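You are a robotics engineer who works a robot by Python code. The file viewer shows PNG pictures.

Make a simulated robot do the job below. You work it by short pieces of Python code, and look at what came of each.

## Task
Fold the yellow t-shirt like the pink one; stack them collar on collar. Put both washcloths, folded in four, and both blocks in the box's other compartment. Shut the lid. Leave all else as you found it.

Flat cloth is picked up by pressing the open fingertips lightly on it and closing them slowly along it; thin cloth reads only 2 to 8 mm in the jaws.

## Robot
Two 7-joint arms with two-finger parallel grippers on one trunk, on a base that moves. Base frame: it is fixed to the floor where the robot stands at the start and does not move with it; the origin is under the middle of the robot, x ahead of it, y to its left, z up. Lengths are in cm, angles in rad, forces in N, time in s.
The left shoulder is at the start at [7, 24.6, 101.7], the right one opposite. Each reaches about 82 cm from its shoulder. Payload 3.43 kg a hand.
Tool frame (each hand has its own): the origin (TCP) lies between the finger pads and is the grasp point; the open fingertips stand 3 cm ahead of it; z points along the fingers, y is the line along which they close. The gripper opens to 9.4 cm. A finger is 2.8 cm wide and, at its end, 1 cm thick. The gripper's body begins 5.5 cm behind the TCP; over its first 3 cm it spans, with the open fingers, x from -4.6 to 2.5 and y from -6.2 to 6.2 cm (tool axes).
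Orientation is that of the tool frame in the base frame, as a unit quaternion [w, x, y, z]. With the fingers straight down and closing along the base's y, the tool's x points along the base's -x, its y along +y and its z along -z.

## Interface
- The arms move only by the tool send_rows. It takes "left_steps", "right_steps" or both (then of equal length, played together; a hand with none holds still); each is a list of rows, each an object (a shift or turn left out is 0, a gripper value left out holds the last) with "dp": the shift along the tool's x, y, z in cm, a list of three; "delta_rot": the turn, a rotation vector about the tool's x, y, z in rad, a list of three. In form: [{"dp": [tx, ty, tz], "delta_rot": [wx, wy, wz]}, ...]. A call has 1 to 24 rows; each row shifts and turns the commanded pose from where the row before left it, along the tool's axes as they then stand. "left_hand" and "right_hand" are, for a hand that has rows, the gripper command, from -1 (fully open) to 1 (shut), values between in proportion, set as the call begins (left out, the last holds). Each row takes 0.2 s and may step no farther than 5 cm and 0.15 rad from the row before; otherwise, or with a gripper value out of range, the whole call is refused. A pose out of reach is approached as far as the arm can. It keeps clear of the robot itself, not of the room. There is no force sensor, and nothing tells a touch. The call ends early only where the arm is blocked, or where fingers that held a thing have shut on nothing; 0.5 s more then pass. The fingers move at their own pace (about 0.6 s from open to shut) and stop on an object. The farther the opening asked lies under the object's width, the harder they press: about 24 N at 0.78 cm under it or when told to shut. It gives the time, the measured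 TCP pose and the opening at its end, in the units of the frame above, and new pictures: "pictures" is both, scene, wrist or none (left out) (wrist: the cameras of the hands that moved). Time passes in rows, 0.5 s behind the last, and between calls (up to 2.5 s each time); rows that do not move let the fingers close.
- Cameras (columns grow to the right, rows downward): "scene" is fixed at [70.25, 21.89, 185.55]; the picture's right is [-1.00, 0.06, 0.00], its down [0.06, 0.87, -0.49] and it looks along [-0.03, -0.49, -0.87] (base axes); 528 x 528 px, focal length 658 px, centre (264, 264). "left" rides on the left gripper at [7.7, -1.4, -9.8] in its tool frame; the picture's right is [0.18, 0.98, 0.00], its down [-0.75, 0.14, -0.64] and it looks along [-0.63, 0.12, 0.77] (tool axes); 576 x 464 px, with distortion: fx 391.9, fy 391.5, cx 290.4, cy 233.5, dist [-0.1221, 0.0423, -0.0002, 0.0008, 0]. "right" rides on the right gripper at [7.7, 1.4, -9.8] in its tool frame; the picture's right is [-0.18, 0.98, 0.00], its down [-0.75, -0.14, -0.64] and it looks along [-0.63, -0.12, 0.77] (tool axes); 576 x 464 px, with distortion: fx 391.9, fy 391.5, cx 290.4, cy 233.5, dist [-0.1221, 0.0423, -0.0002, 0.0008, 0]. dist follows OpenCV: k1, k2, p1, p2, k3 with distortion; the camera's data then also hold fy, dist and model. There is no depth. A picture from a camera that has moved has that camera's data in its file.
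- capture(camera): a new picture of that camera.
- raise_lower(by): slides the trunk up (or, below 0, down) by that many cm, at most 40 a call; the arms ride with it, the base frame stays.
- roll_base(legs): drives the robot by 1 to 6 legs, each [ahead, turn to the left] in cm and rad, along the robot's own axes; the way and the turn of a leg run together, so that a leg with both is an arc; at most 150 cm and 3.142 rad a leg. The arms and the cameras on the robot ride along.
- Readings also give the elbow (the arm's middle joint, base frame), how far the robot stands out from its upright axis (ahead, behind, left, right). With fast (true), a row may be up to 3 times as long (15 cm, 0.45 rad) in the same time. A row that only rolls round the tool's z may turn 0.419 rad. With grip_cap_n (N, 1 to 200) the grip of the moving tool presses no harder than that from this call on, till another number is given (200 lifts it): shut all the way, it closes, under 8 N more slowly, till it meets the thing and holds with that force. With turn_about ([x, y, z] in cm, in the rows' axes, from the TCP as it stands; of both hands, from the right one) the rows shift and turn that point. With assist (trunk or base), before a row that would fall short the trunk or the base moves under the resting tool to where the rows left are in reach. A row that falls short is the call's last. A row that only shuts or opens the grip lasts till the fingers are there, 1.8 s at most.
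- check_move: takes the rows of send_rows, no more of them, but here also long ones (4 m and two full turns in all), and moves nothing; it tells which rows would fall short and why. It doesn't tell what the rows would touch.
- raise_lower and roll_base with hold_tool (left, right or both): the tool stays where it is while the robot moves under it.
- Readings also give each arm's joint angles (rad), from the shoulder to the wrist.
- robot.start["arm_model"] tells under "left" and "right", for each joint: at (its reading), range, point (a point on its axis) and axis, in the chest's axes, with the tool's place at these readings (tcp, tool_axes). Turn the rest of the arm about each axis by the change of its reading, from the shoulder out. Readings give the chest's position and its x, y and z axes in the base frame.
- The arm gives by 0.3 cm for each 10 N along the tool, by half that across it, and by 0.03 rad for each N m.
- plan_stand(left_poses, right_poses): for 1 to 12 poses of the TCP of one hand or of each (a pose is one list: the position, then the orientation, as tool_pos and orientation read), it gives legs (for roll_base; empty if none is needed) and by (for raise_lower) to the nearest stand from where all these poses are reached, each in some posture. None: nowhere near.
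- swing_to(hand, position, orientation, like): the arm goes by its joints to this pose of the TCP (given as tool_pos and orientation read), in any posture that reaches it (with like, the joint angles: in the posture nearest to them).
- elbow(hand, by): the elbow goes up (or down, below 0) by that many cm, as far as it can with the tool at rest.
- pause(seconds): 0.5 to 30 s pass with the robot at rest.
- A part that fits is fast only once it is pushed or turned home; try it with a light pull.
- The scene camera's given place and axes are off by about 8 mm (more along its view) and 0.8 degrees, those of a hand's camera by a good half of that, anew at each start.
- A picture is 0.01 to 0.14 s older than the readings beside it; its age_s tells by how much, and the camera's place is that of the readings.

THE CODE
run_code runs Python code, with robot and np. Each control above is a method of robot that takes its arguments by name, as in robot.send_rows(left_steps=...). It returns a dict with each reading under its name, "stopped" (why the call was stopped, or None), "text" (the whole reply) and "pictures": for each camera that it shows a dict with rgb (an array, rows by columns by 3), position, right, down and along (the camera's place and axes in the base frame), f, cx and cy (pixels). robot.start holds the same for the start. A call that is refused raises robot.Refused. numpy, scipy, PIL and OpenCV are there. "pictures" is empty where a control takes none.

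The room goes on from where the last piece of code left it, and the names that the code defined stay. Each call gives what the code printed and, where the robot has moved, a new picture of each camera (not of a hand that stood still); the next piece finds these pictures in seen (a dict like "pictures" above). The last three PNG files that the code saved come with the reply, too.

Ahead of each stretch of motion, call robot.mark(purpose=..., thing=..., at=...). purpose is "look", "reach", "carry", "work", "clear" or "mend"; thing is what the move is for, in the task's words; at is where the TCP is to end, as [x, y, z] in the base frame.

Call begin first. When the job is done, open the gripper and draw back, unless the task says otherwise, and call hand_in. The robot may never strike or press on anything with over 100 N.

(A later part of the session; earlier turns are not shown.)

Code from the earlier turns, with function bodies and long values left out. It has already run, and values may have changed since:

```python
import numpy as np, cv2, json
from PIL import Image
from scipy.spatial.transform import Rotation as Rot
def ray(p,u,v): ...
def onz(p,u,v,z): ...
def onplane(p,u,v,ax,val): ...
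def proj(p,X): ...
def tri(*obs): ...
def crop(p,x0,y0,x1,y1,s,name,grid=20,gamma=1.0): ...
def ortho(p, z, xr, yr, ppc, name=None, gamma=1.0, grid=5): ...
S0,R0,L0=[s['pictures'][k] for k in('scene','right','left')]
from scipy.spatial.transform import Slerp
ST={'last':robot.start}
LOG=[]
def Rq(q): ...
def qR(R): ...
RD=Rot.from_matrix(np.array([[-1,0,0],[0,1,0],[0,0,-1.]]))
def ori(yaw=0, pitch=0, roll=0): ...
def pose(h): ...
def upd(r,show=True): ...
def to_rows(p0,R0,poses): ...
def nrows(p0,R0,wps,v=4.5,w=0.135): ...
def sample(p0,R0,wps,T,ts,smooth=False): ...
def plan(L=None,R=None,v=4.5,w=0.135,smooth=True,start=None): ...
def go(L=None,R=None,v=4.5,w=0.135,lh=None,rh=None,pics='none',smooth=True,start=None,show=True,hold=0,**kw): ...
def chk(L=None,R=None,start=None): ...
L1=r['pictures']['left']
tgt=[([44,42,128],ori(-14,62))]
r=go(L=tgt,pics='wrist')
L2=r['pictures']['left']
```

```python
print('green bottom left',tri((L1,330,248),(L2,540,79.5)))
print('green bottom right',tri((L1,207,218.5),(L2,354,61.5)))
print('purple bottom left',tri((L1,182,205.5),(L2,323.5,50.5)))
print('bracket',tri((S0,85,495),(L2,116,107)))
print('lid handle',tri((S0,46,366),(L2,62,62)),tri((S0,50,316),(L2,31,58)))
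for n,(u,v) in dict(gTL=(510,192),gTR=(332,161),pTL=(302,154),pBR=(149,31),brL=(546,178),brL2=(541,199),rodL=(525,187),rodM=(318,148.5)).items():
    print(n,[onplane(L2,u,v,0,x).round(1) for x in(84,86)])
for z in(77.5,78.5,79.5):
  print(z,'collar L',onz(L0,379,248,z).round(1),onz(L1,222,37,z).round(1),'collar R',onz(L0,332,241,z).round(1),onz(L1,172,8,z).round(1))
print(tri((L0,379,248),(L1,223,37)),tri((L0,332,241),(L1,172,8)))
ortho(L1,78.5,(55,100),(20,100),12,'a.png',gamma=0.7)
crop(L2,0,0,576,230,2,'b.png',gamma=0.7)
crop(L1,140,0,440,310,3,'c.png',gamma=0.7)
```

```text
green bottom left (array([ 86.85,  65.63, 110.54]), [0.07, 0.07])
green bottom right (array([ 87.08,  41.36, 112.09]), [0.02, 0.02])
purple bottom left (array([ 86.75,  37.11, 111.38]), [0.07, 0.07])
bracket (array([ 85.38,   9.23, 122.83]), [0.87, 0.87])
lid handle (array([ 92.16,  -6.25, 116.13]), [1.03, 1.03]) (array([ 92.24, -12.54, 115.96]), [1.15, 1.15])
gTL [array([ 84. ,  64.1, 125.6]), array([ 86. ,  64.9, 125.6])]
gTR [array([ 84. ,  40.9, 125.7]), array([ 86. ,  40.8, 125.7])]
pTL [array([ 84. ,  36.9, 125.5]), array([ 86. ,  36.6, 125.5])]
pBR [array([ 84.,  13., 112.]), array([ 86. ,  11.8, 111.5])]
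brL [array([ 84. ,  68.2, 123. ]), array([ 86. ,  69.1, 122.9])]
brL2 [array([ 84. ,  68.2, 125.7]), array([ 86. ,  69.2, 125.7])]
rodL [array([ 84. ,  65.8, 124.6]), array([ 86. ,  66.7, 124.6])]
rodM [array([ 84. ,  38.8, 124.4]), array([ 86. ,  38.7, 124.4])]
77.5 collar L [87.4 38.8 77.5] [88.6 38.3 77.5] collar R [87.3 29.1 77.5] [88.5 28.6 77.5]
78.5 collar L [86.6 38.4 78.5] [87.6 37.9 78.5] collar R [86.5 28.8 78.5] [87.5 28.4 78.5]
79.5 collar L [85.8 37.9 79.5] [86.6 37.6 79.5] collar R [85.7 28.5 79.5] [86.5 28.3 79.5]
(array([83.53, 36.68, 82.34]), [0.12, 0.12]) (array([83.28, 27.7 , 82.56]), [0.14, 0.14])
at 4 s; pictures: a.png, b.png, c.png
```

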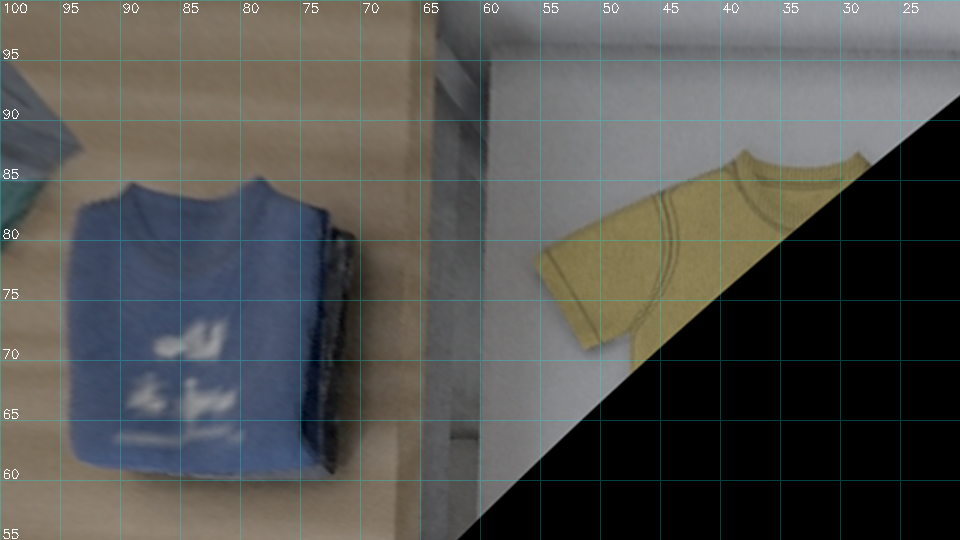

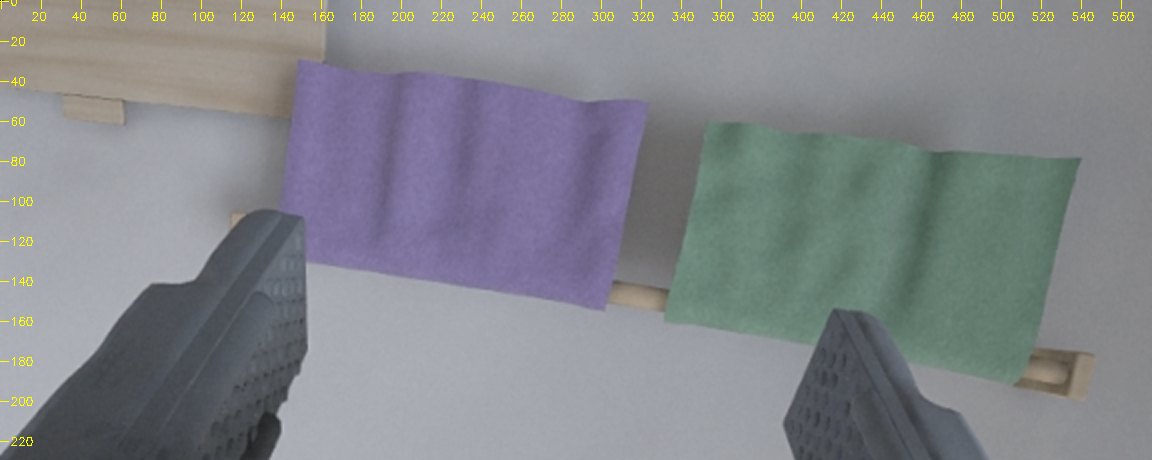

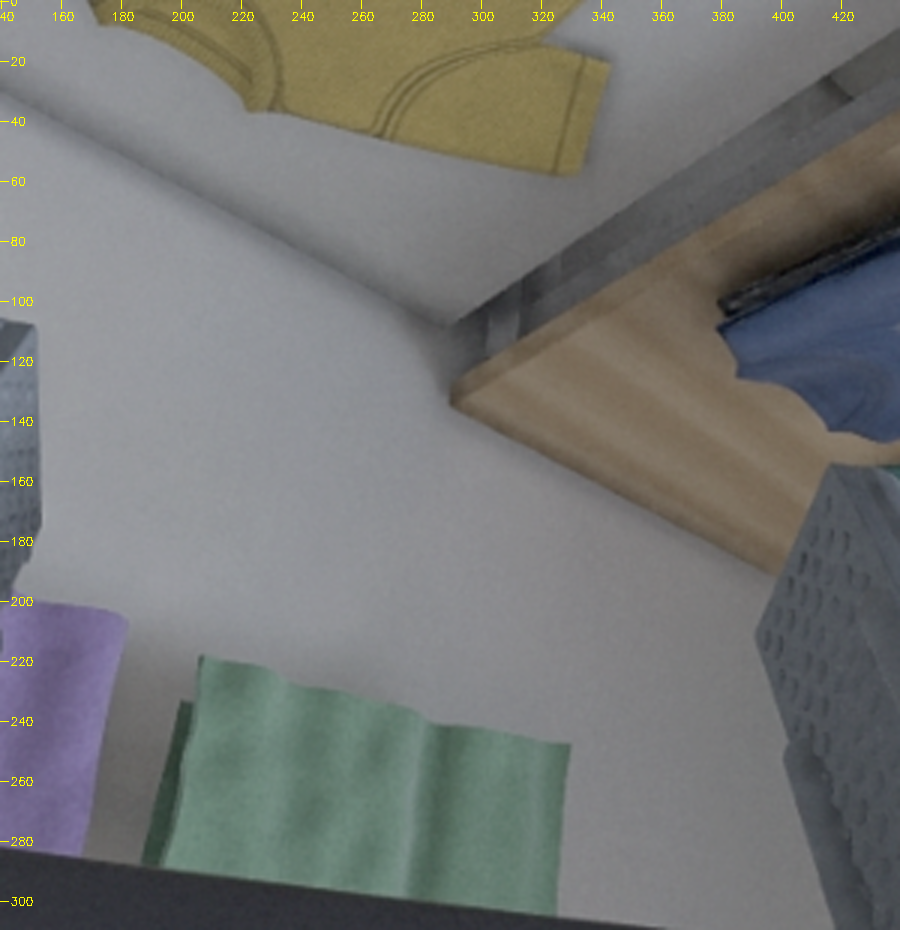

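```python
AM=robot.start['arm_model']
def fk(h,q,full=False):
    m=AM[h];R=np.eye(3);t=np.zeros(3);pts=[];axs=[]
    for i in range(7):
        a=np.array(m['axis'][i]);a=a/np.linalg.norm(a);p=np.array(m['point'][i])
        pts.append(R@p+t);axs.append(R@a)
        Ri=Rot.from_rotvec(a*(q[i]-m['at'][i])).as_matrix()
        t=R@(p-Ri@p)+t;R=R@Ri
    P=R@np.array(m['tcp'])+t;O=R@np.array(m['tool_axes']).T
    return (P,O,np.array(pts),np.array(axs)) if full else (P,O)
def chest():
    r=ST['last'];return np.array(r['chest position']),np.array(r['chest axes']).T
c,C=chest()
P,O=fk('left',ST['last']['left_joint angles']);print(C@P+c,ST['last']['left_tool_pos'],ST['last']['left_joint angles'])
for h in('left','right'):
    A=np.array(AM[h]['axis']);print(h,[round(np.degrees(np.arccos(A[i]@A[i+1]))) for i in range(6)])
from scipy.optimize import least_squares
def ik(h,p,R,q0,c,C,wq=0.05):
    pl=C.T@(np.array(p)-c);Rl=C.T@R.as_matrix();rg=np.array(AM[h]['range']);q=np.array(q0,float)
    for it in range(80):
        P,O,pts,axs=fk(h,q,True)
        e=np.r_[pl-P,20*Rot.from_matrix(Rl@O.T).as_rotvec()]
        if np.linalg.norm(e)<0.02: break
        J=np.vstack([np.cross(axs,P-pts).T,20*axs.T])
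        act=np.ones(7)
        for k in range(3):
            Ja=J*act;dq=Ja.T@np.linalg.solve(Ja@Ja.T+1.0*np.eye(6),e)
            bad=((q+dq<rg[:,0]+.03)&(dq<0))|((q+dq>rg[:,1]-.03)&(dq>0))
            if not bad.any():break
            act[bad]=0
        dq*=min(1,0.25/max(1e-9,np.abs(dq).max()));q=np.clip(q+dq,rg[:,0]+.02,rg[:,1]-.02)
    return q,np.linalg.norm(e),(C@pts.T).T+c
def simpath(h,wps,q0,c,C,n=6,show=True):
    P,O=fk(h,q0);p=C@P+c;R=Rot.from_matrix(C@O);q=np.array(q0)
    for w in wps:
        me=0
        for x,Q in sample(p,R,[w],np.array([0,1.]),np.arange(1,n+1)/n):
            q,e,pts=ik(h,x,Q,q,c,C);me=max(me,e)
        p,R=np.array(w[0],float),w[1]
        if show: print(h,np.round(p,1),'err',round(me,2),'q',q.round(2),'elbow',pts[3].round(0))
    return q
def stand(x,y,hd,z=101.65): return np.array([x,y,z]),Rot.from_euler('z',hd,degrees=True).as_matrix()
cs=stand(19,24,10)
simpath('right',[([72,18,105],ori(0)),([82,26.8,81.5],ori(0)),([76,27,110],ori(-10)),([52,22,112],ori(-90)),([79,22,82],ori(-90)),([52,26,81.5],ori(-90)),([76,26,83],ori(-90))],ST['last']['right_joint angles'],*cs)
simpath('left',[([52,35,110],ori(0)),([52.5,26.8,81.5],ori(0)),([47,32,110],ori(-10)),([52,51.5,112],ori(-90)),([79,51.5,82],ori(-90)),([59,52,81.5],ori(-90)),([69,52,83],ori(-90))],ST['last']['left_joint angles'],*cs)
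# counter
for z in(80,83,86,89): print(z,'counter back corner',onz(L1,290,133,z).round(1),'front corner',onz(L1,535,0,z).round(1), 'edge L0',onz(L0,508,250,z).round(1),onz(L0,575,160,z).round(1))
for z in(0,30,60): print('leg',z,onz(L0,440,3,z).round(1),onz(L0,500,33,z).round(1))
```

```text
[ 44.04610095  41.96896442 127.95569045] [44.04, 41.98, 127.96] [2.56, 1.398, 1.625, 1.686, -0.824, -1.794, 0.719]
left [90, 90, 90, 90, 60, 60]
right [90, 90, 90, 90, 60, 60]
right [ 72.  18. 105.] err 1.52 q [1.83 0.56 1.87 1.41 0.51 2.79 2.96] elbow [ 57.  -7. 109.]
right [82.  26.8 81.5] err 1.26 q [ 1.15  0.06  2.42  0.98 -0.22  2.44  2.95] elbow [57.  6. 92.]
right [ 76.  27. 110.] err 1.27 q [2.02 0.08 1.71 0.72 0.54 2.78 2.96] elbow [ 56.   6. 115.]
right [ 52.  22. 112.] err 30.37 q [ 2.36 -0.29 -0.02  0.54  1.98  2.78  2.96] elbow [ 50.  13. 119.]
right [79. 22. 82.] err 27.29 q [ 1.89 -0.17 -0.1   0.54  1.98  2.78  2.96] elbow [ 57.  10. 108.]
right [52.  26.  81.5] err 32.55 q [ 1.83 -0.35  0.08  0.54  1.98  2.78  2.96] elbow [ 55.  16. 106.]
right [76. 26. 83.] err 30.26 q [ 1.9  -0.26 -0.08  0.54  1.98  2.78  2.96] elbow [ 56.  13. 108.]
left [ 52.  35. 110.] err 0.02 q [ 2.55  0.5   1.36  1.81  0.   -2.05  1.77] elbow [ 35.  63. 124.]
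left [52.5 26.8 81.5] err 0.0 q [ 2.06  0.2   1.17  2.02 -0.86 -1.32  1.85] elbow [ 47.  57. 114.]
left [ 47.  32. 110.] err 0.0 q [ 2.56  0.48  1.48  1.9   0.05 -2.02  1.74] elbow [ 35.  63. 124.]
left [ 52.   51.5 112. ] err 0.0 q [ 2.25  0.93  1.67  1.86  0.29 -2.79  0.58] elbow [ 33.  73. 114.]
left [79.  51.5 82. ] err 0.01 q [ 1.16  0.23  2.41  1.02 -1.4  -2.44 -0.33] elbow [47. 59. 92.]
left [59.  52.  81.5] err 0.01 q [ 0.84  0.84  2.36  2.06 -0.9  -2.53  0.22] elbow [35. 72. 89.]
left [69. 52. 83.] err 0.0 q [ 1.01  0.57  2.34  1.62 -0.97 -2.63  0.1 ] elbow [42. 67. 90.]
80 counter back corner [101.7  63.8  80. ] front corner [48.1 67.4 80. ] edge L0 [81.3 63.5 80. ] [60.4 64.3 80. ]
83 counter back corner [97.8 61.3 83. ] front corner [47.3 64.6 83. ] edge L0 [79.  60.7 83. ] [59.3 61.4 83. ]
86 counter back corner [93.9 58.7 86. ] front corner [46.6 61.8 86. ] edge L0 [76.7 57.9 86. ] [58.1 58.6 86. ]
89 counter back corner [90.  56.2 89. ] front corner [45.8 59.1 89. ] edge L0 [74.4 55.1 89. ] [57.  55.8 89. ]
leg 0 [49.8 61.3  0. ] [53.8 84.5  0. ]
leg 30 [47.5 50.4 30. ] [50.6 68.4 30. ]
leg 60 [45.1 39.5 60. ] [47.4 52.3 60. ]
at 4 s; pictures: none, as the robot has not moved
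```

```python
for cs in [stand(19,24,10),stand(19,24,10,108)]:
    print(cs[0])
    simpath('right',[([68,10,112],ori(90)),([78,24,98],ori(180)),([82,26.8,81.5],ori(180)),([72,27,98],ori(165)),([52,24,112],ori(90)),([79,24,82],ori(90)),([52,28,81.5],ori(90)),([76,28,83],ori(90))],ST['last']['right_joint angles'],*cs)
    simpath('left',[([52,35,110],ori(0)),([52.5,26.8,81.5],ori(0)),([44,35,98],ori(-15)),([52,53.5,112],ori(-90)),([79,53.5,82],ori(-90)),([59,53,81.5],ori(-90)),([69,53,83],ori(-90))],ST['last']['left_joint angles'],*cs)
def P7(p,R): return [float(v) for v in p]+qR(R)
r=robot.plan_stand(left_poses=[P7([52.5,26.8,81.5],ori(0)),P7([52,53.5,112],ori(-90)),P7([79,53.5,82],ori(-90))],right_poses=[P7([82,26.8,81.5],ori(180)),P7([52,24,112],ori(90)),P7([79,24,82],ori(90))])
print(r['text'])
ortho(S0,81,(58,88),(-12,12),28,'a.png',gamma=0.6)
ortho(L0,78.5,(45,92),(8,60),20,'b.png',gamma=0.7)
```

```text
[ 19.    24.   101.65]
right [ 68.  10. 112.] err 0.0 q [2.55 0.74 1.12 1.56 1.39 2.33 1.63] elbow [ 47. -14. 120.]
right [78. 24. 98.] err 0.0 q [2.1  0.32 1.17 1.18 1.49 1.93 0.3 ] elbow [ 56.  -1. 115.]
right [82.  26.8 81.5] err 0.0 q [1.76 0.19 1.15 0.98 1.45 1.64 0.39] elbow [ 59.   3. 106.]
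right [72. 27. 98.] err 0.0 q [2.13 0.36 1.24 1.4  1.5  1.9  0.78] elbow [ 55.  -2. 116.]
right [ 52.  24. 112.] err 0.0 q [2.49 0.54 1.5  1.82 1.67 2.19 2.31] elbow [ 48.  -8. 123.]
right [79. 24. 82.] err 0.01 q [1.82 0.36 1.15 1.26 1.43 1.61 2.08] elbow [ 59.  -2. 108.]
right [52.  28.  81.5] err 0.0 q [1.9  0.43 1.27 2.16 1.3  1.52 2.97] elbow [ 58.  -4. 110.]
right [76. 28. 83.] err 0.0 q [1.85 0.29 1.17 1.31 1.44 1.61 2.19] elbow [ 58.   0. 108.]
left [ 52.  35. 110.] err 0.02 q [ 2.55  0.5   1.36  1.81  0.   -2.05  1.77] elbow [ 35.  63. 124.]
left [52.5 26.8 81.5] err 0.0 q [ 2.06  0.2   1.17  2.02 -0.86 -1.32  1.85] elbow [ 47.  57. 114.]
left [44. 35. 98.] err 0.0 q [ 2.4   0.65  1.43  2.32 -0.3  -1.72  1.65] elbow [ 36.  67. 120.]
left [ 52.   53.5 112. ] err 0.01 q [ 2.36  0.98  1.55  1.85  0.24 -2.73  0.45] elbow [ 31.  74. 115.]
left [79.  53.5 82. ] err 0.01 q [ 1.28  0.36  2.13  1.01 -1.25 -2.24 -0.43] elbow [47. 62. 95.]
left [59.  53.  81.5] err 0.0 q [ 1.05  0.98  2.11  2.05 -0.98 -2.24  0.03] elbow [34. 75. 94.]
left [69. 53. 83.] err 0.0 q [ 1.18  0.69  2.1   1.62 -1.01 -2.33 -0.08] elbow [41. 70. 94.]
[ 19  24 108]
right [ 68.  10. 112.] err 0.0 q [2.43 0.84 1.16 1.73 1.38 2.18 1.8 ] elbow [ 48. -16. 123.]
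right [78. 24. 98.] err 0.0 q [2.   0.37 1.17 1.27 1.47 1.79 0.42] elbow [ 57.  -2. 119.]
right [82.  26.8 81.5] err 0.0 q [1.65 0.17 1.15 0.94 1.44 1.53 0.43] elbow [ 59.   4. 109.]
right [72. 27. 98.] err 0.0 q [2.03 0.39 1.23 1.48 1.46 1.76 0.89] elbow [ 57.  -3. 119.]
right [ 52.  24. 112.] err 0.0 q [2.35 0.59 1.52 1.99 1.64 2.04 2.48] elbow [ 51.  -9. 126.]
right [79. 24. 82.] err 0.02 q [1.7  0.35 1.15 1.23 1.38 1.5  2.13] elbow [ 59.  -1. 110.]
right [52.  28.  81.5] err 0.01 q [1.54 0.46 1.37 2.13 0.92 1.68 2.93] elbow [ 59.  -4. 106.]
right [76. 28. 83.] err 0.0 q [1.59 0.32 1.37 1.29 1.14 1.66 2.2 ] elbow [ 59.  -0. 108.]
left [ 52.  35. 110.] err 0.02 q [ 2.43  0.55  1.37  1.97 -0.2  -1.89  1.77] elbow [ 37.  65. 127.]
left [52.5 26.8 81.5] err 0.0 q [ 1.9   0.16  1.1   1.99 -1.07 -1.26  1.89] elbow [ 49.  56. 116.]
left [44. 35. 98.] err 0.0 q [ 2.28  0.63  1.36  2.41 -0.55 -1.57  1.67] elbow [ 38.  67. 124.]
left [ 52.   53.5 112. ] err 0.0 q [ 2.23  1.08  1.56  2.02 -0.04 -2.49  0.28] elbow [ 30.  75. 118.]
left [79.  53.5 82. ] err 0.01 q [ 1.37  0.41  1.73  0.97 -1.18 -1.86 -0.61] elbow [ 47.  63. 103.]
left [59.  53.  81.5] err 0.0 q [ 1.29  1.03  1.67  2.02 -1.2  -1.81 -0.18] elbow [ 34.  75. 103.]
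left [69. 53. 83.] err 0.0 q [ 1.35  0.76  1.7   1.6  -1.13 -1.88 -0.32] elbow [ 41.  71. 103.]
legs: [[0.0, 0.644], [37.5, 0.0], [0.0, -0.382]]
by: 10.0
at 4 s; pictures: scene, a.png, b.png
```

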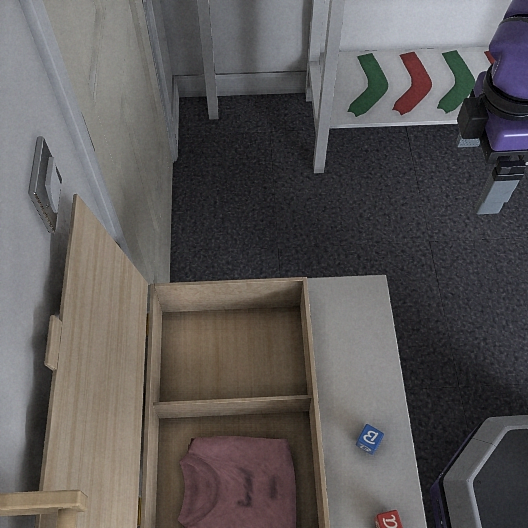

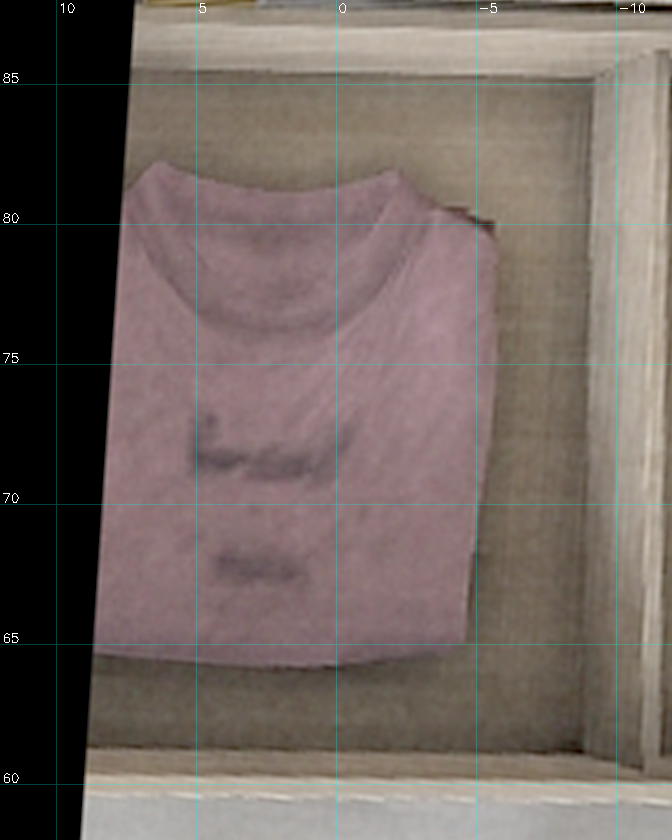

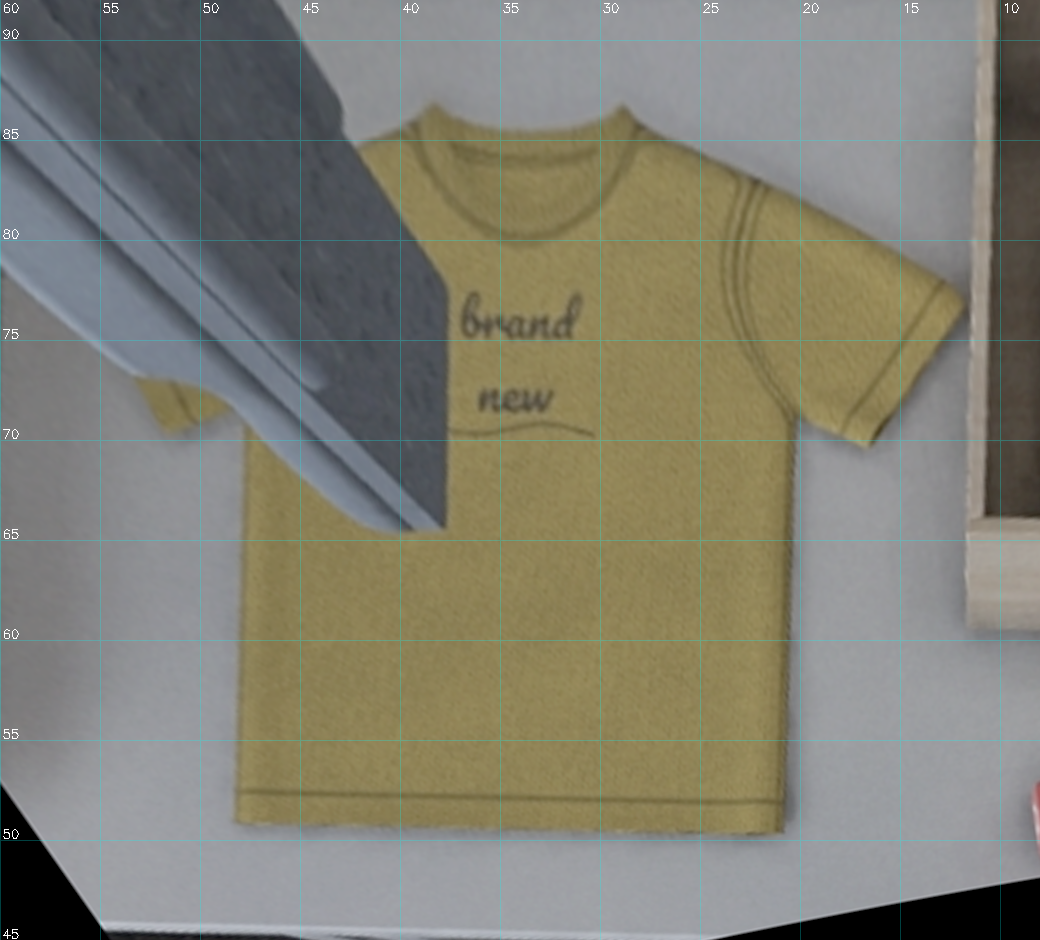

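```python
def rel(p,R,x,y,hd,dz=0):
    # pose as it would be relative to the present stand, if the robot stood at x,y,hd
    c,C=chest();c2,C2=stand(x,y,hd,c[2]+dz)
    return C@C2.T@(np.array(p,float)-c2)+c, Rot.from_matrix(C@C2.T)*R
for sx in [(19,24,10,0),(22,24,12,0)]:
    print(sx)
    chk(R=[rel(p,R,*sx) for p,R in [([68,10,112],ori(90)),([78,24,98],ori(180)),([82,26.8,81.5],ori(180)),([72,27,98],ori(165)),([52,24,112],ori(90)),([79,24,82],ori(90)),([52,28,81.5],ori(90)),([76,28,83],ori(90))]])
    chk(L=[rel(p,R,*sx) for p,R in [([52,35,110],ori(0)),([52.5,26.8,81.5],ori(0)),([44,35,98],ori(-15)),([52,53.5,112],ori(-90)),([79,53.5,82],ori(-90)),([59,53,81.5],ori(-90)),([69,53,83],ori(-90))]])
```

```text
(19, 24, 10, 0)
every row is in reach
every row is in reach
(22, 24, 12, 0)
every row is in reach
every row is in reach
at 4 s; pictures: scene
```

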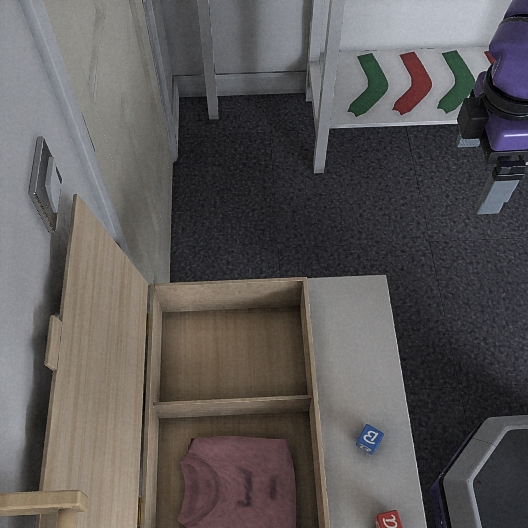

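```python
robot.mark(purpose='reach',thing='yellow t-shirt',at=[48,33,114])
r=go(L=[rel([48,33,114],ori(0),19,24,10)],lh=0.0)
x0,y0,h0=ST['last']['robot x, y, heading']
c,C=chest();print(c,x0,y0,h0)
a=np.arctan2(24-c[1],19-c[0]);d=np.hypot(24-c[1],19-c[0])
r=upd(robot.roll_base(legs=[[0,float(a)],[float(d),0],[0,float(np.radians(10)-a)]]))
print(r['text'])
```

```text
t 6.5 stopped: None
  left [ 30.07   3.86 114.03] yaw/pitch/roll [-10.   -0.3   0.3] open 4.68 elbow [19.4, 34.8, 125.9]
  right [ 40.68 -27.45 121.32] yaw/pitch/roll [ 0.1 -0.1 -0.1] open 9.39 elbow [15.6, -41.9, 123.4]
[1.0000e-02 2.0000e-02 1.0163e+02] 0.14 0.44 0.005
t 13.0 stopped: None
  left [ 47.58  33.49 114.07] yaw/pitch/roll [ 0.8 -0.2  0. ] open 4.68 elbow [31.2, 61.9, 125.9]
  right [ 63.89   4.74 121.29] yaw/pitch/roll [11.  -0.1 -0.1] open 9.39 elbow [42.0, -14.3, 123.4]
t: 13.0
left_tool_pos: [47.58, 33.49, 114.07]
left_orientation: [-0.002, -0.007, 1.0, 0.0]
left_opening: 4.68
left_joint angles: [2.691, 0.457, 1.374, 1.772, 0.195, -2.117, 1.836]
left_elbow: [31.2, 61.9, 125.9]
right_tool_pos: [63.89, 4.74, 121.29]
right_orientation: [-0.001, -0.096, 0.995, -0.001]
right_opening: 9.39
right_joint angles: [2.841, 0.724, 0.949, 1.417, 1.18, 2.772, 2.52]
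right_elbow: [42.0, -14.3, 123.4]
trunk travel left (down, up): [-59.6, 24.4]
robot x, y, heading: [19.12, 23.95, 0.19]
stands out: [46.0, 27.0, 41.0, 50.0]
chest position: [18.79, 24.06, 101.63]
chest axes: [[0.982, 0.1887, -0.0002], [-0.1887, 0.982, -0.0003], [0.0001, 0.0003, 1.0]]
at 13 s; pictures: scene, right, left
```

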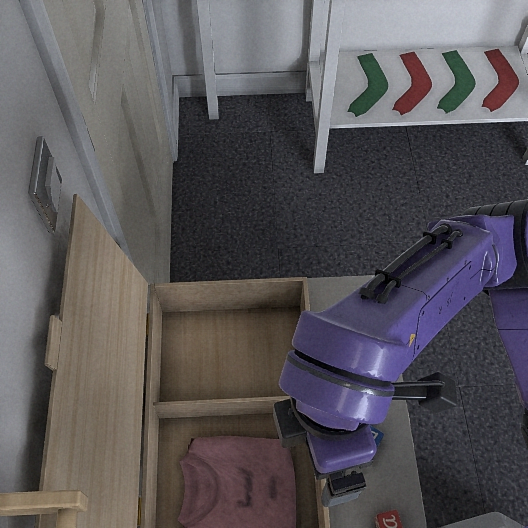

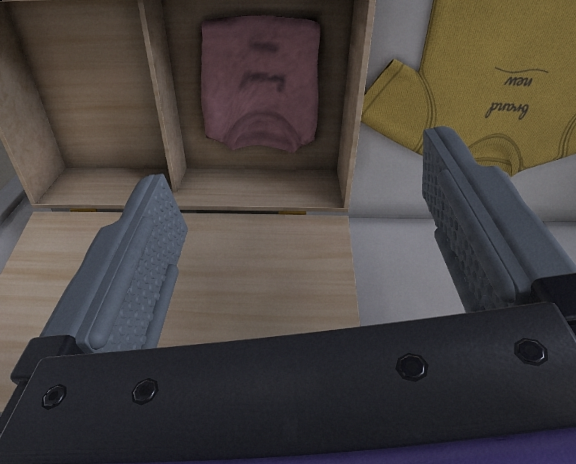

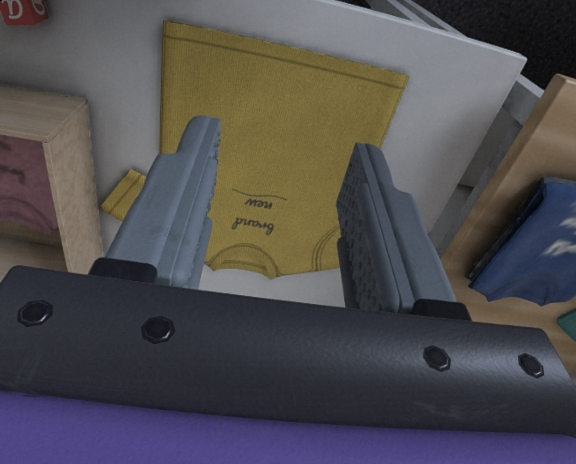

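```python
L3,R3,S3=seen['left'],seen['right'],seen['scene']
crop(R3,130,0,400,240,4,'a.png',gamma=0.65)
crop(R3,340,0,576,240,4,'b.png',gamma=0.65)
crop(L3,80,0,440,300,3,'c.png',gamma=0.65)
```

```text
at 13 s; pictures: a.png, b.png, c.png
```

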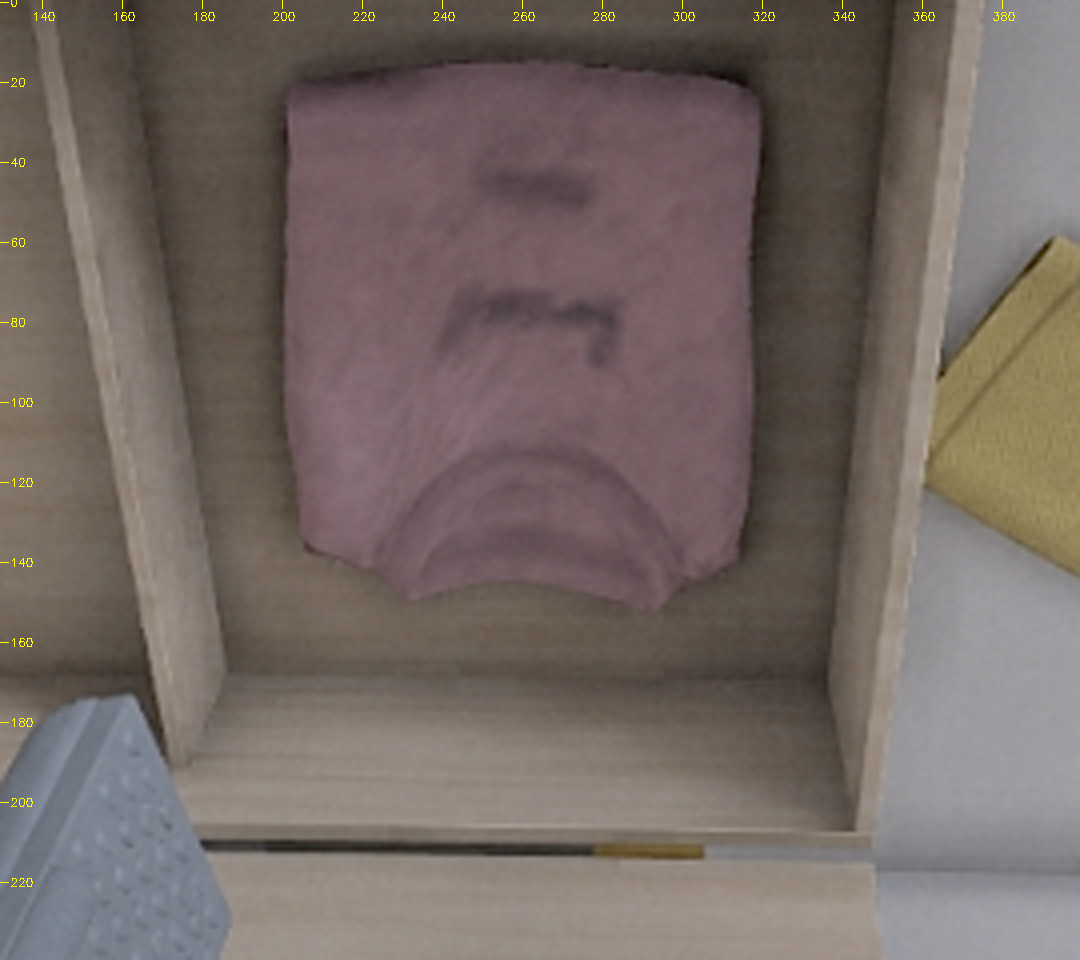

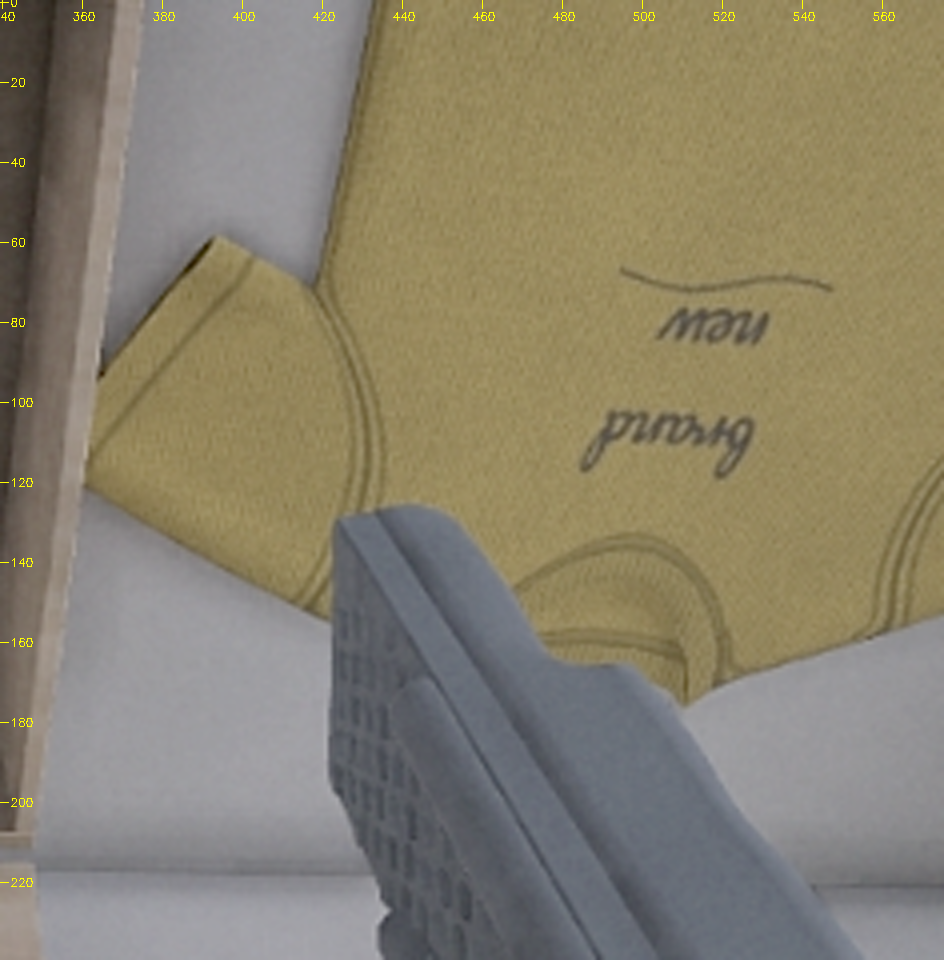

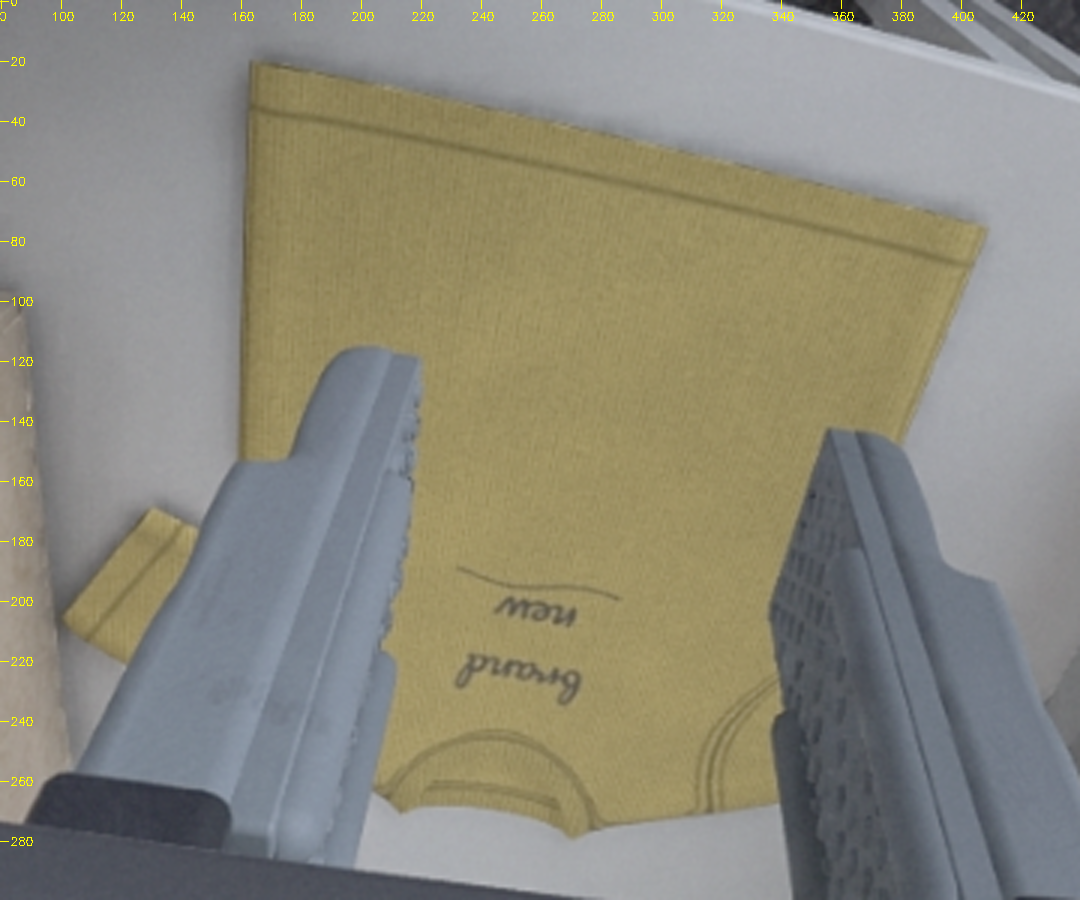

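```python
def panel(items,name,s=8,r=14,gamma=0.65,cols=5):
    ims=[]
    for p,u,v in items:
        M=np.array([[s,0,-(u-r)*s],[0,s,-(v-r)*s]],float)
        im=cv2.warpAffine(p['rgb'],M,(2*r*s,2*r*s),flags=cv2.INTER_CUBIC)
        im=(255*(im/255.)**gamma).astype(np.uint8).copy()
        cv2.drawMarker(im,(r*s,r*s),(255,0,0),cv2.MARKER_CROSS,10,1);cv2.putText(im,f'{u},{v}',(2,12),0,0.4,(255,255,0),1)
        ims.append(im)
    while len(ims)%cols: ims.append(np.zeros_like(ims[0]))
    Image.fromarray(np.vstack([np.hstack(ims[i:i+cols]) for i in range(0,len(ims),cols)])).save(name)
PIC={'L0':L0,'L1':L1,'L2':L2,'L3':L3,'R0':R0,'R3':R3,'S0':S0}
OBS={
'waveR':dict(L0=(364.5,170.3),R3=(494.3,66.8),L3=(232,189)),
'waveL':dict(R3=(547.5,71.5),L3=(286,199.3)),
'colL':dict(L0=(379,248),L1=(222,37),R3=(510.5,175.7),L3=(271.5,278.7)),
'colR':dict(L0=(332,241.5),L3=(213,270.5)),
'cuffR':dict(L0=(284.5,154),R3=(393.3,58.5),L3=(131,168.7)),
'tipR':dict(L0=(250,186),L3=(100.5,206)),
'hemR':dict(L0=(340.5,36),L3=(163,20)),
'hemL':dict(L0=(517,80.5),L3=(408.5,75.5)),
'cuffL':dict(L0=(479,192),L1=(342.5,21)),
'boxBL':dict(L0=(235,266),R3=(348,211)),
'boxFL':dict(L0=(257,124),L3=(47,141)),
'boxFLb':dict(L0=(262,95),L3=(87,98)),
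'boxBR':dict(S0=(150,285),R0=(326,318),R3=(31,209)),
'boxFR':dict(S0=(306.5,277.5),R0=(302,194.5)),
'pinkR':dict(S0=(179,461),R3=(232.5,149.5)),
'pinkL':dict(S0=(177.5,518.5),R3=(293,151.5),L0=(200.5,210)),
'divB':dict(S0=(154,403),R0=(435,287),R3=(174,191)),
'tabFR':dict(S0=(386,274.5),R0=(241,50)),
'gBL':dict(L1=(330,248),L2=(540,79.5)),
'gBR':dict(L1=(207,218.5),L2=(354,61.5)),
'blueA':dict(S0=(372,447),R0=(478,57),L0=(137,-99)),
}
del OBS['blueA']
items=[(PIC[k],*uv) for n,o in OBS.items() for k,uv in o.items()]
panel(items[:24],'a.png',s=7,cols=6);panel(items[24:],'b.png',s=7,cols=6)
FING=[('L0',(152.5,109),-1,0,9.39),('L0',(416.5,154),1,0,9.39),('L0',(153,174),-1,1,9.39),('L0',(392,212),1,1,9.39),('L3',(220,118.5),-1,0,4.68),('L3',(355.5,142.5),1,0,4.68),('L3',(336,203),1,1,4.68),
('R0',(163,174),-1,0,9.39),('R0',(423,129),1,0,9.39),('R0',(187.5,229),-1,1,9.39),('R0',(422,195),1,1,9.39)]
panel([(PIC[k],*uv) for k,uv,*_ in FING],'c.png',s=7,cols=6)
```

```text
at 13 s; pictures: a.png, b.png, c.png
```

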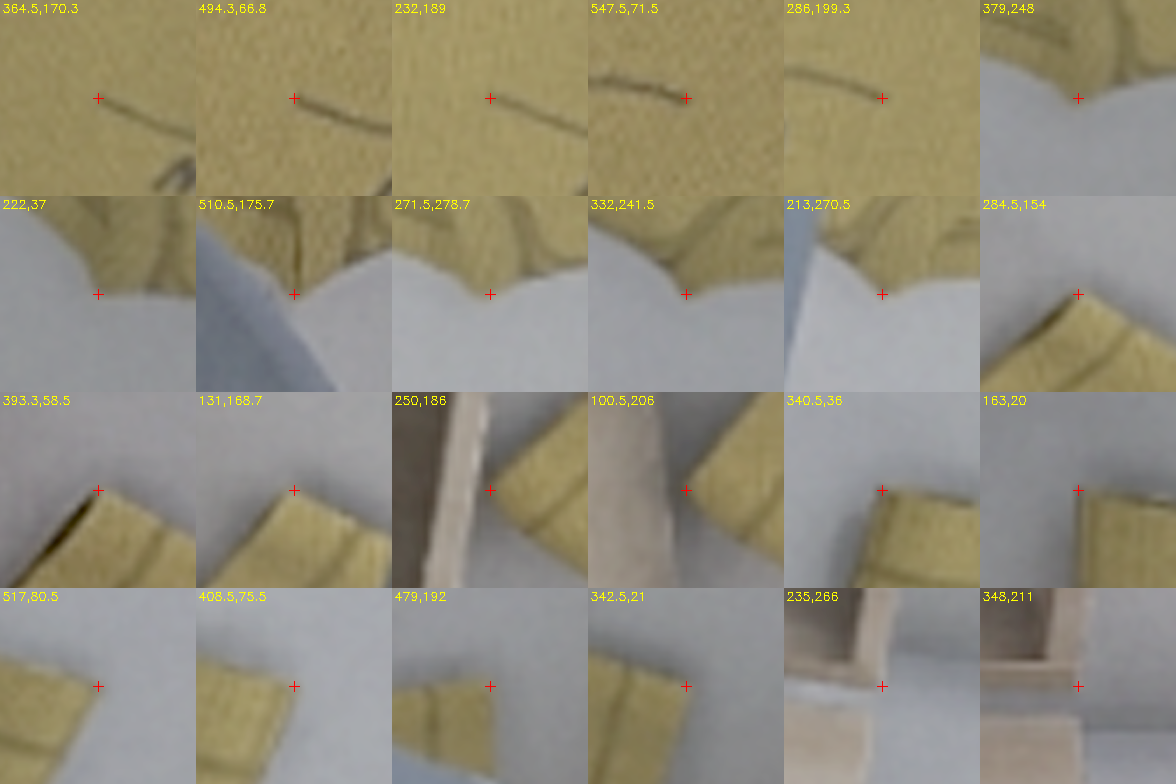

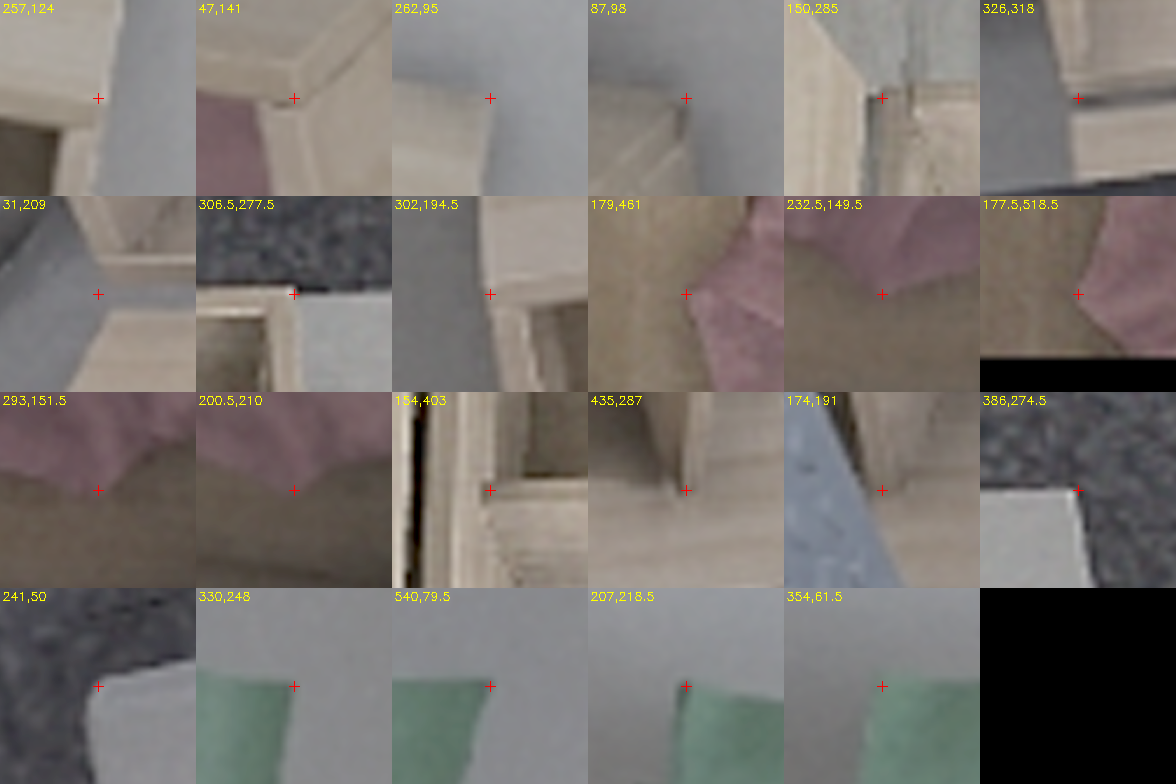

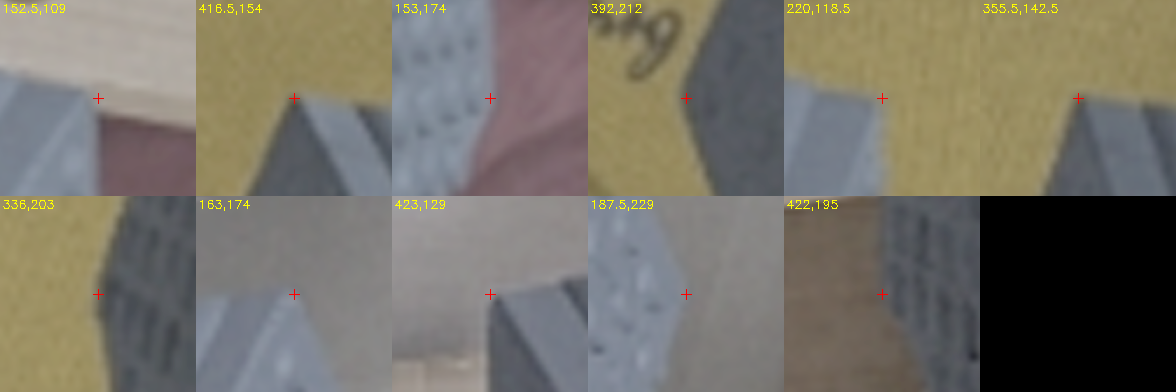

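```python
OBS['boxBR']=dict(S0=(151,284),R0=(326,317.5),R3=(31,207))
OBS['boxFL']=dict(L0=(258.5,124.5),L3=(48,139.5))
OBS['divB']=dict(S0=(154,402.5),R0=(434.5,287),R3=(174.5,191))
OBS['tabFR']=dict(S0=(386,274.5),R0=(239.5,49.5))
OBS['gBL']=dict(L1=(330,247.5),L2=(540,78.5));OBS['gBR']=dict(L1=(207,218),L2=(353.5,60.5))
OBS['pinkL']['R3']=(292,151.5)
CAMOF=lambda k:{'L':'left','R':'right','S':'scene'}[k[0]]
NOM={}
for h,p in(('left',L0),('right',R0)):
    tp=np.array(robot.start[h+'_tool_pos']);tR=Rq(robot.start[h+'_orientation']).inv()
    NOM[h]=dict(p);NOM[h]['position']=tR.apply(p['position']-tp)
    for a in('right','down','along'): NOM[h][a]=tR.apply(p[a])
    print(h,[NOM[h][a].round(3) for a in('position','right','down','along')])
def corr(p,e):
    A=np.array([p['right'],p['down'],p['along']]).T
    A2=A@Rot.from_rotvec(e[3:]).as_matrix();q=dict(p)
    q['position']=np.array(p['position'])+A@e[:3];q['right'],q['down'],q['along']=A2.T
    return q
CAL={'left':np.zeros(6),'right':np.zeros(6),'scene':np.zeros(6)}
def ba(verbose=True,flat=()):
    names=list(OBS);X0=[tri(*[(PIC[k],*uv) for k,uv in OBS[n].items()])[0] for n in names]
    def unpack(x): return {'left':x[:6],'right':x[6:12],'scene':x[12:18]},x[18:23],x[23:].reshape(-1,3)
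    def res(x):
        E,F,X=unpack(x);PP={k:corr(p,E[CAMOF(k)]) for k,p in PIC.items()};r=[]
        for n,Xi in zip(names,X):
            for k,uv in OBS[n].items(): r+=list((proj(PP[k],Xi)[0]-uv)/0.8)
        for k,uv,sg,far,op in FING:
            h=CAMOF(k);Xf=[F[0]+(-F[1] if far else F[1]),sg*(op/2+F[2]),F[3]]
            r+=list((proj(corr(NOM[h],E[h]),Xf)[0]-uv)/(2.0 if far else 1.0))
        r+=[F[0]/0.05,(F[1]-1.2)/0.3,F[2]/0.1,(F[3]-2.95)/0.1,F[4]]
        for h,sp,sa in(('left',.45,.008),('right',.45,.008),('scene',.9,.014)): r+=list(E[h][:3]/sp)+list(E[h][3:]/sa)
        zs=np.array([X[names.index(n)][2] for n in flat])
        if len(zs): r+=list((zs-zs.mean())/0.15)
        return np.array(r)
    x0=np.r_[np.zeros(18),0,1.2,0,2.95,0,np.ravel(X0)]
    s=least_squares(res,x0,loss='soft_l1');E,F,X=unpack(s.x);CAL.update({k:v.copy() for k,v in E.items()})
    if verbose:
        print('rms',np.sqrt(np.mean(s.fun**2)).round(2),'F',F.round(2))
        for h in E: print(h,E[h][:3].round(2),np.degrees(E[h][3:]).round(2))
        PP={k:corr(p,E[CAMOF(k)]) for k,p in PIC.items()}
        for n,Xi in zip(names,X): print(n,Xi.round(2),[round(float(np.linalg.norm(proj(PP[k],Xi)[0]-uv)),1) for k,uv in OBS[n].items()])
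    return dict(zip(names,X))
PT=ba(flat=['waveR','waveL','colL','colR','cuffR','tipR','hemR','hemL','cuffL'])
```

```text
left [array([ 7.728, -1.405, -9.725]), array([0.183, 0.983, 0.001]), array([-0.754,  0.141, -0.641]), array([-0.631,  0.117,  0.767])]
right [array([ 7.767,  1.386, -9.774]), array([-0.186,  0.983,  0.001]), array([-0.753, -0.142, -0.643]), array([-0.631, -0.121,  0.766])]
rms 0.44 F [-0.    1.37  0.08  2.94 -0.  ]
left [0.13 0.34 0.23] [-0.59  0.53  0.07]
right [-0.05 -0.3   0.06] [-0.32 -0.04  0.09]
scene [-0.36 -0.41  0.21] [0.49 0.1  0.16]
waveR [70.27 30.77 80.34] [0.2, 0.2, 0.2]
waveL [70.53 38.18 80.35] [0.1, 0.2]
colL [86.6  38.85 80.27] [0.6, 0.7, 0.5, 0.7]
colR [86.41 29.45 80.32] [0.1, 0.1]
cuffR [69.69 17.41 80.32] [0.5, 0.2, 0.3]
tipR [76.71 12.73 80.33] [0.2, 0.2]
hemR [50.82 21.38 80.37] [0.8, 0.5]
hemL [51.28 48.19 80.31] [0.3, 0.2]
cuffL [70.43 51.79 80.33] [0.8, 0.7]
boxBL [86.52 12.15 89.82] [0.4, 0.3]
boxFL [61.12 12.58 90.01] [1.3, 0.7]
boxFLb [60.96 12.47 80.01] [0.2, 0.1]
boxBR [ 85.5  -30.22  90.37] [0.6, 0.7, 0.4]
boxFR [ 60.15 -29.84  90.53] [1.1, 0.6]
pinkR [82.15 -3.56 81.3 ] [0.0, 0.0]
pinkL [82.39  4.88 81.46] [0.3, 0.3, 0.2]
divB [ 85.38 -11.27  86.9 ] [0.7, 0.2, 1.0]
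tabFR [ 44.34 -34.84  80.08] [0.4, 0.2]
gBL [ 85.98  65.96 111.52] [0.2, 0.1]
gBR [ 86.43  42.03 113.01] [0.4, 0.3]
at 13 s; pictures: none, as the robot has not moved
```

```python
def K(p,h): return corr(p,CAL[h])
ortho(K(L3,'left'),80.3,(42,92),(8,64),18,'a.png',gamma=0.7)
ortho(K(R3,'right'),81.5,(58,98),(-32,48),14,'b.png',gamma=0.7)
crop(S3,260,180,528,528,3,'c.png',gamma=0.65)
Rc=K(R3,'right')
for n,uv in dict(a=(201.5,22),b=(319,24),c=(205,135),d=(314,137),e=(262,15),f=(201,80),g=(317,80)).items(): print(n,onz(Rc,*uv,81.7).round(1))
print('wall base',onz(Rc,360,217,80),onz(Rc,560,221,80))
Sc=K(S3,'scene');c_=Rc['position'];print('cam px',proj(Sc,c_),proj(Sc,pose('right')[0]))
```

```text
a [65.2 -5.8 81.7]
b [65.5  7.9 81.7]
c [79.7 -7.1 81.7]
d [80.   7.8 81.7]
e [64.6  1.3 81.7]
f [72.1 -6.7 81.7]
g [72.2  7.9 81.7]
wall base [95.13631877 16.10000938 80.        ] [95.69554765 51.48462251 80.        ]
cam px [[422.59879771 400.35655599]] [[320.66031691 438.00754045]]
at 13 s; pictures: a.png, b.png, c.png
```

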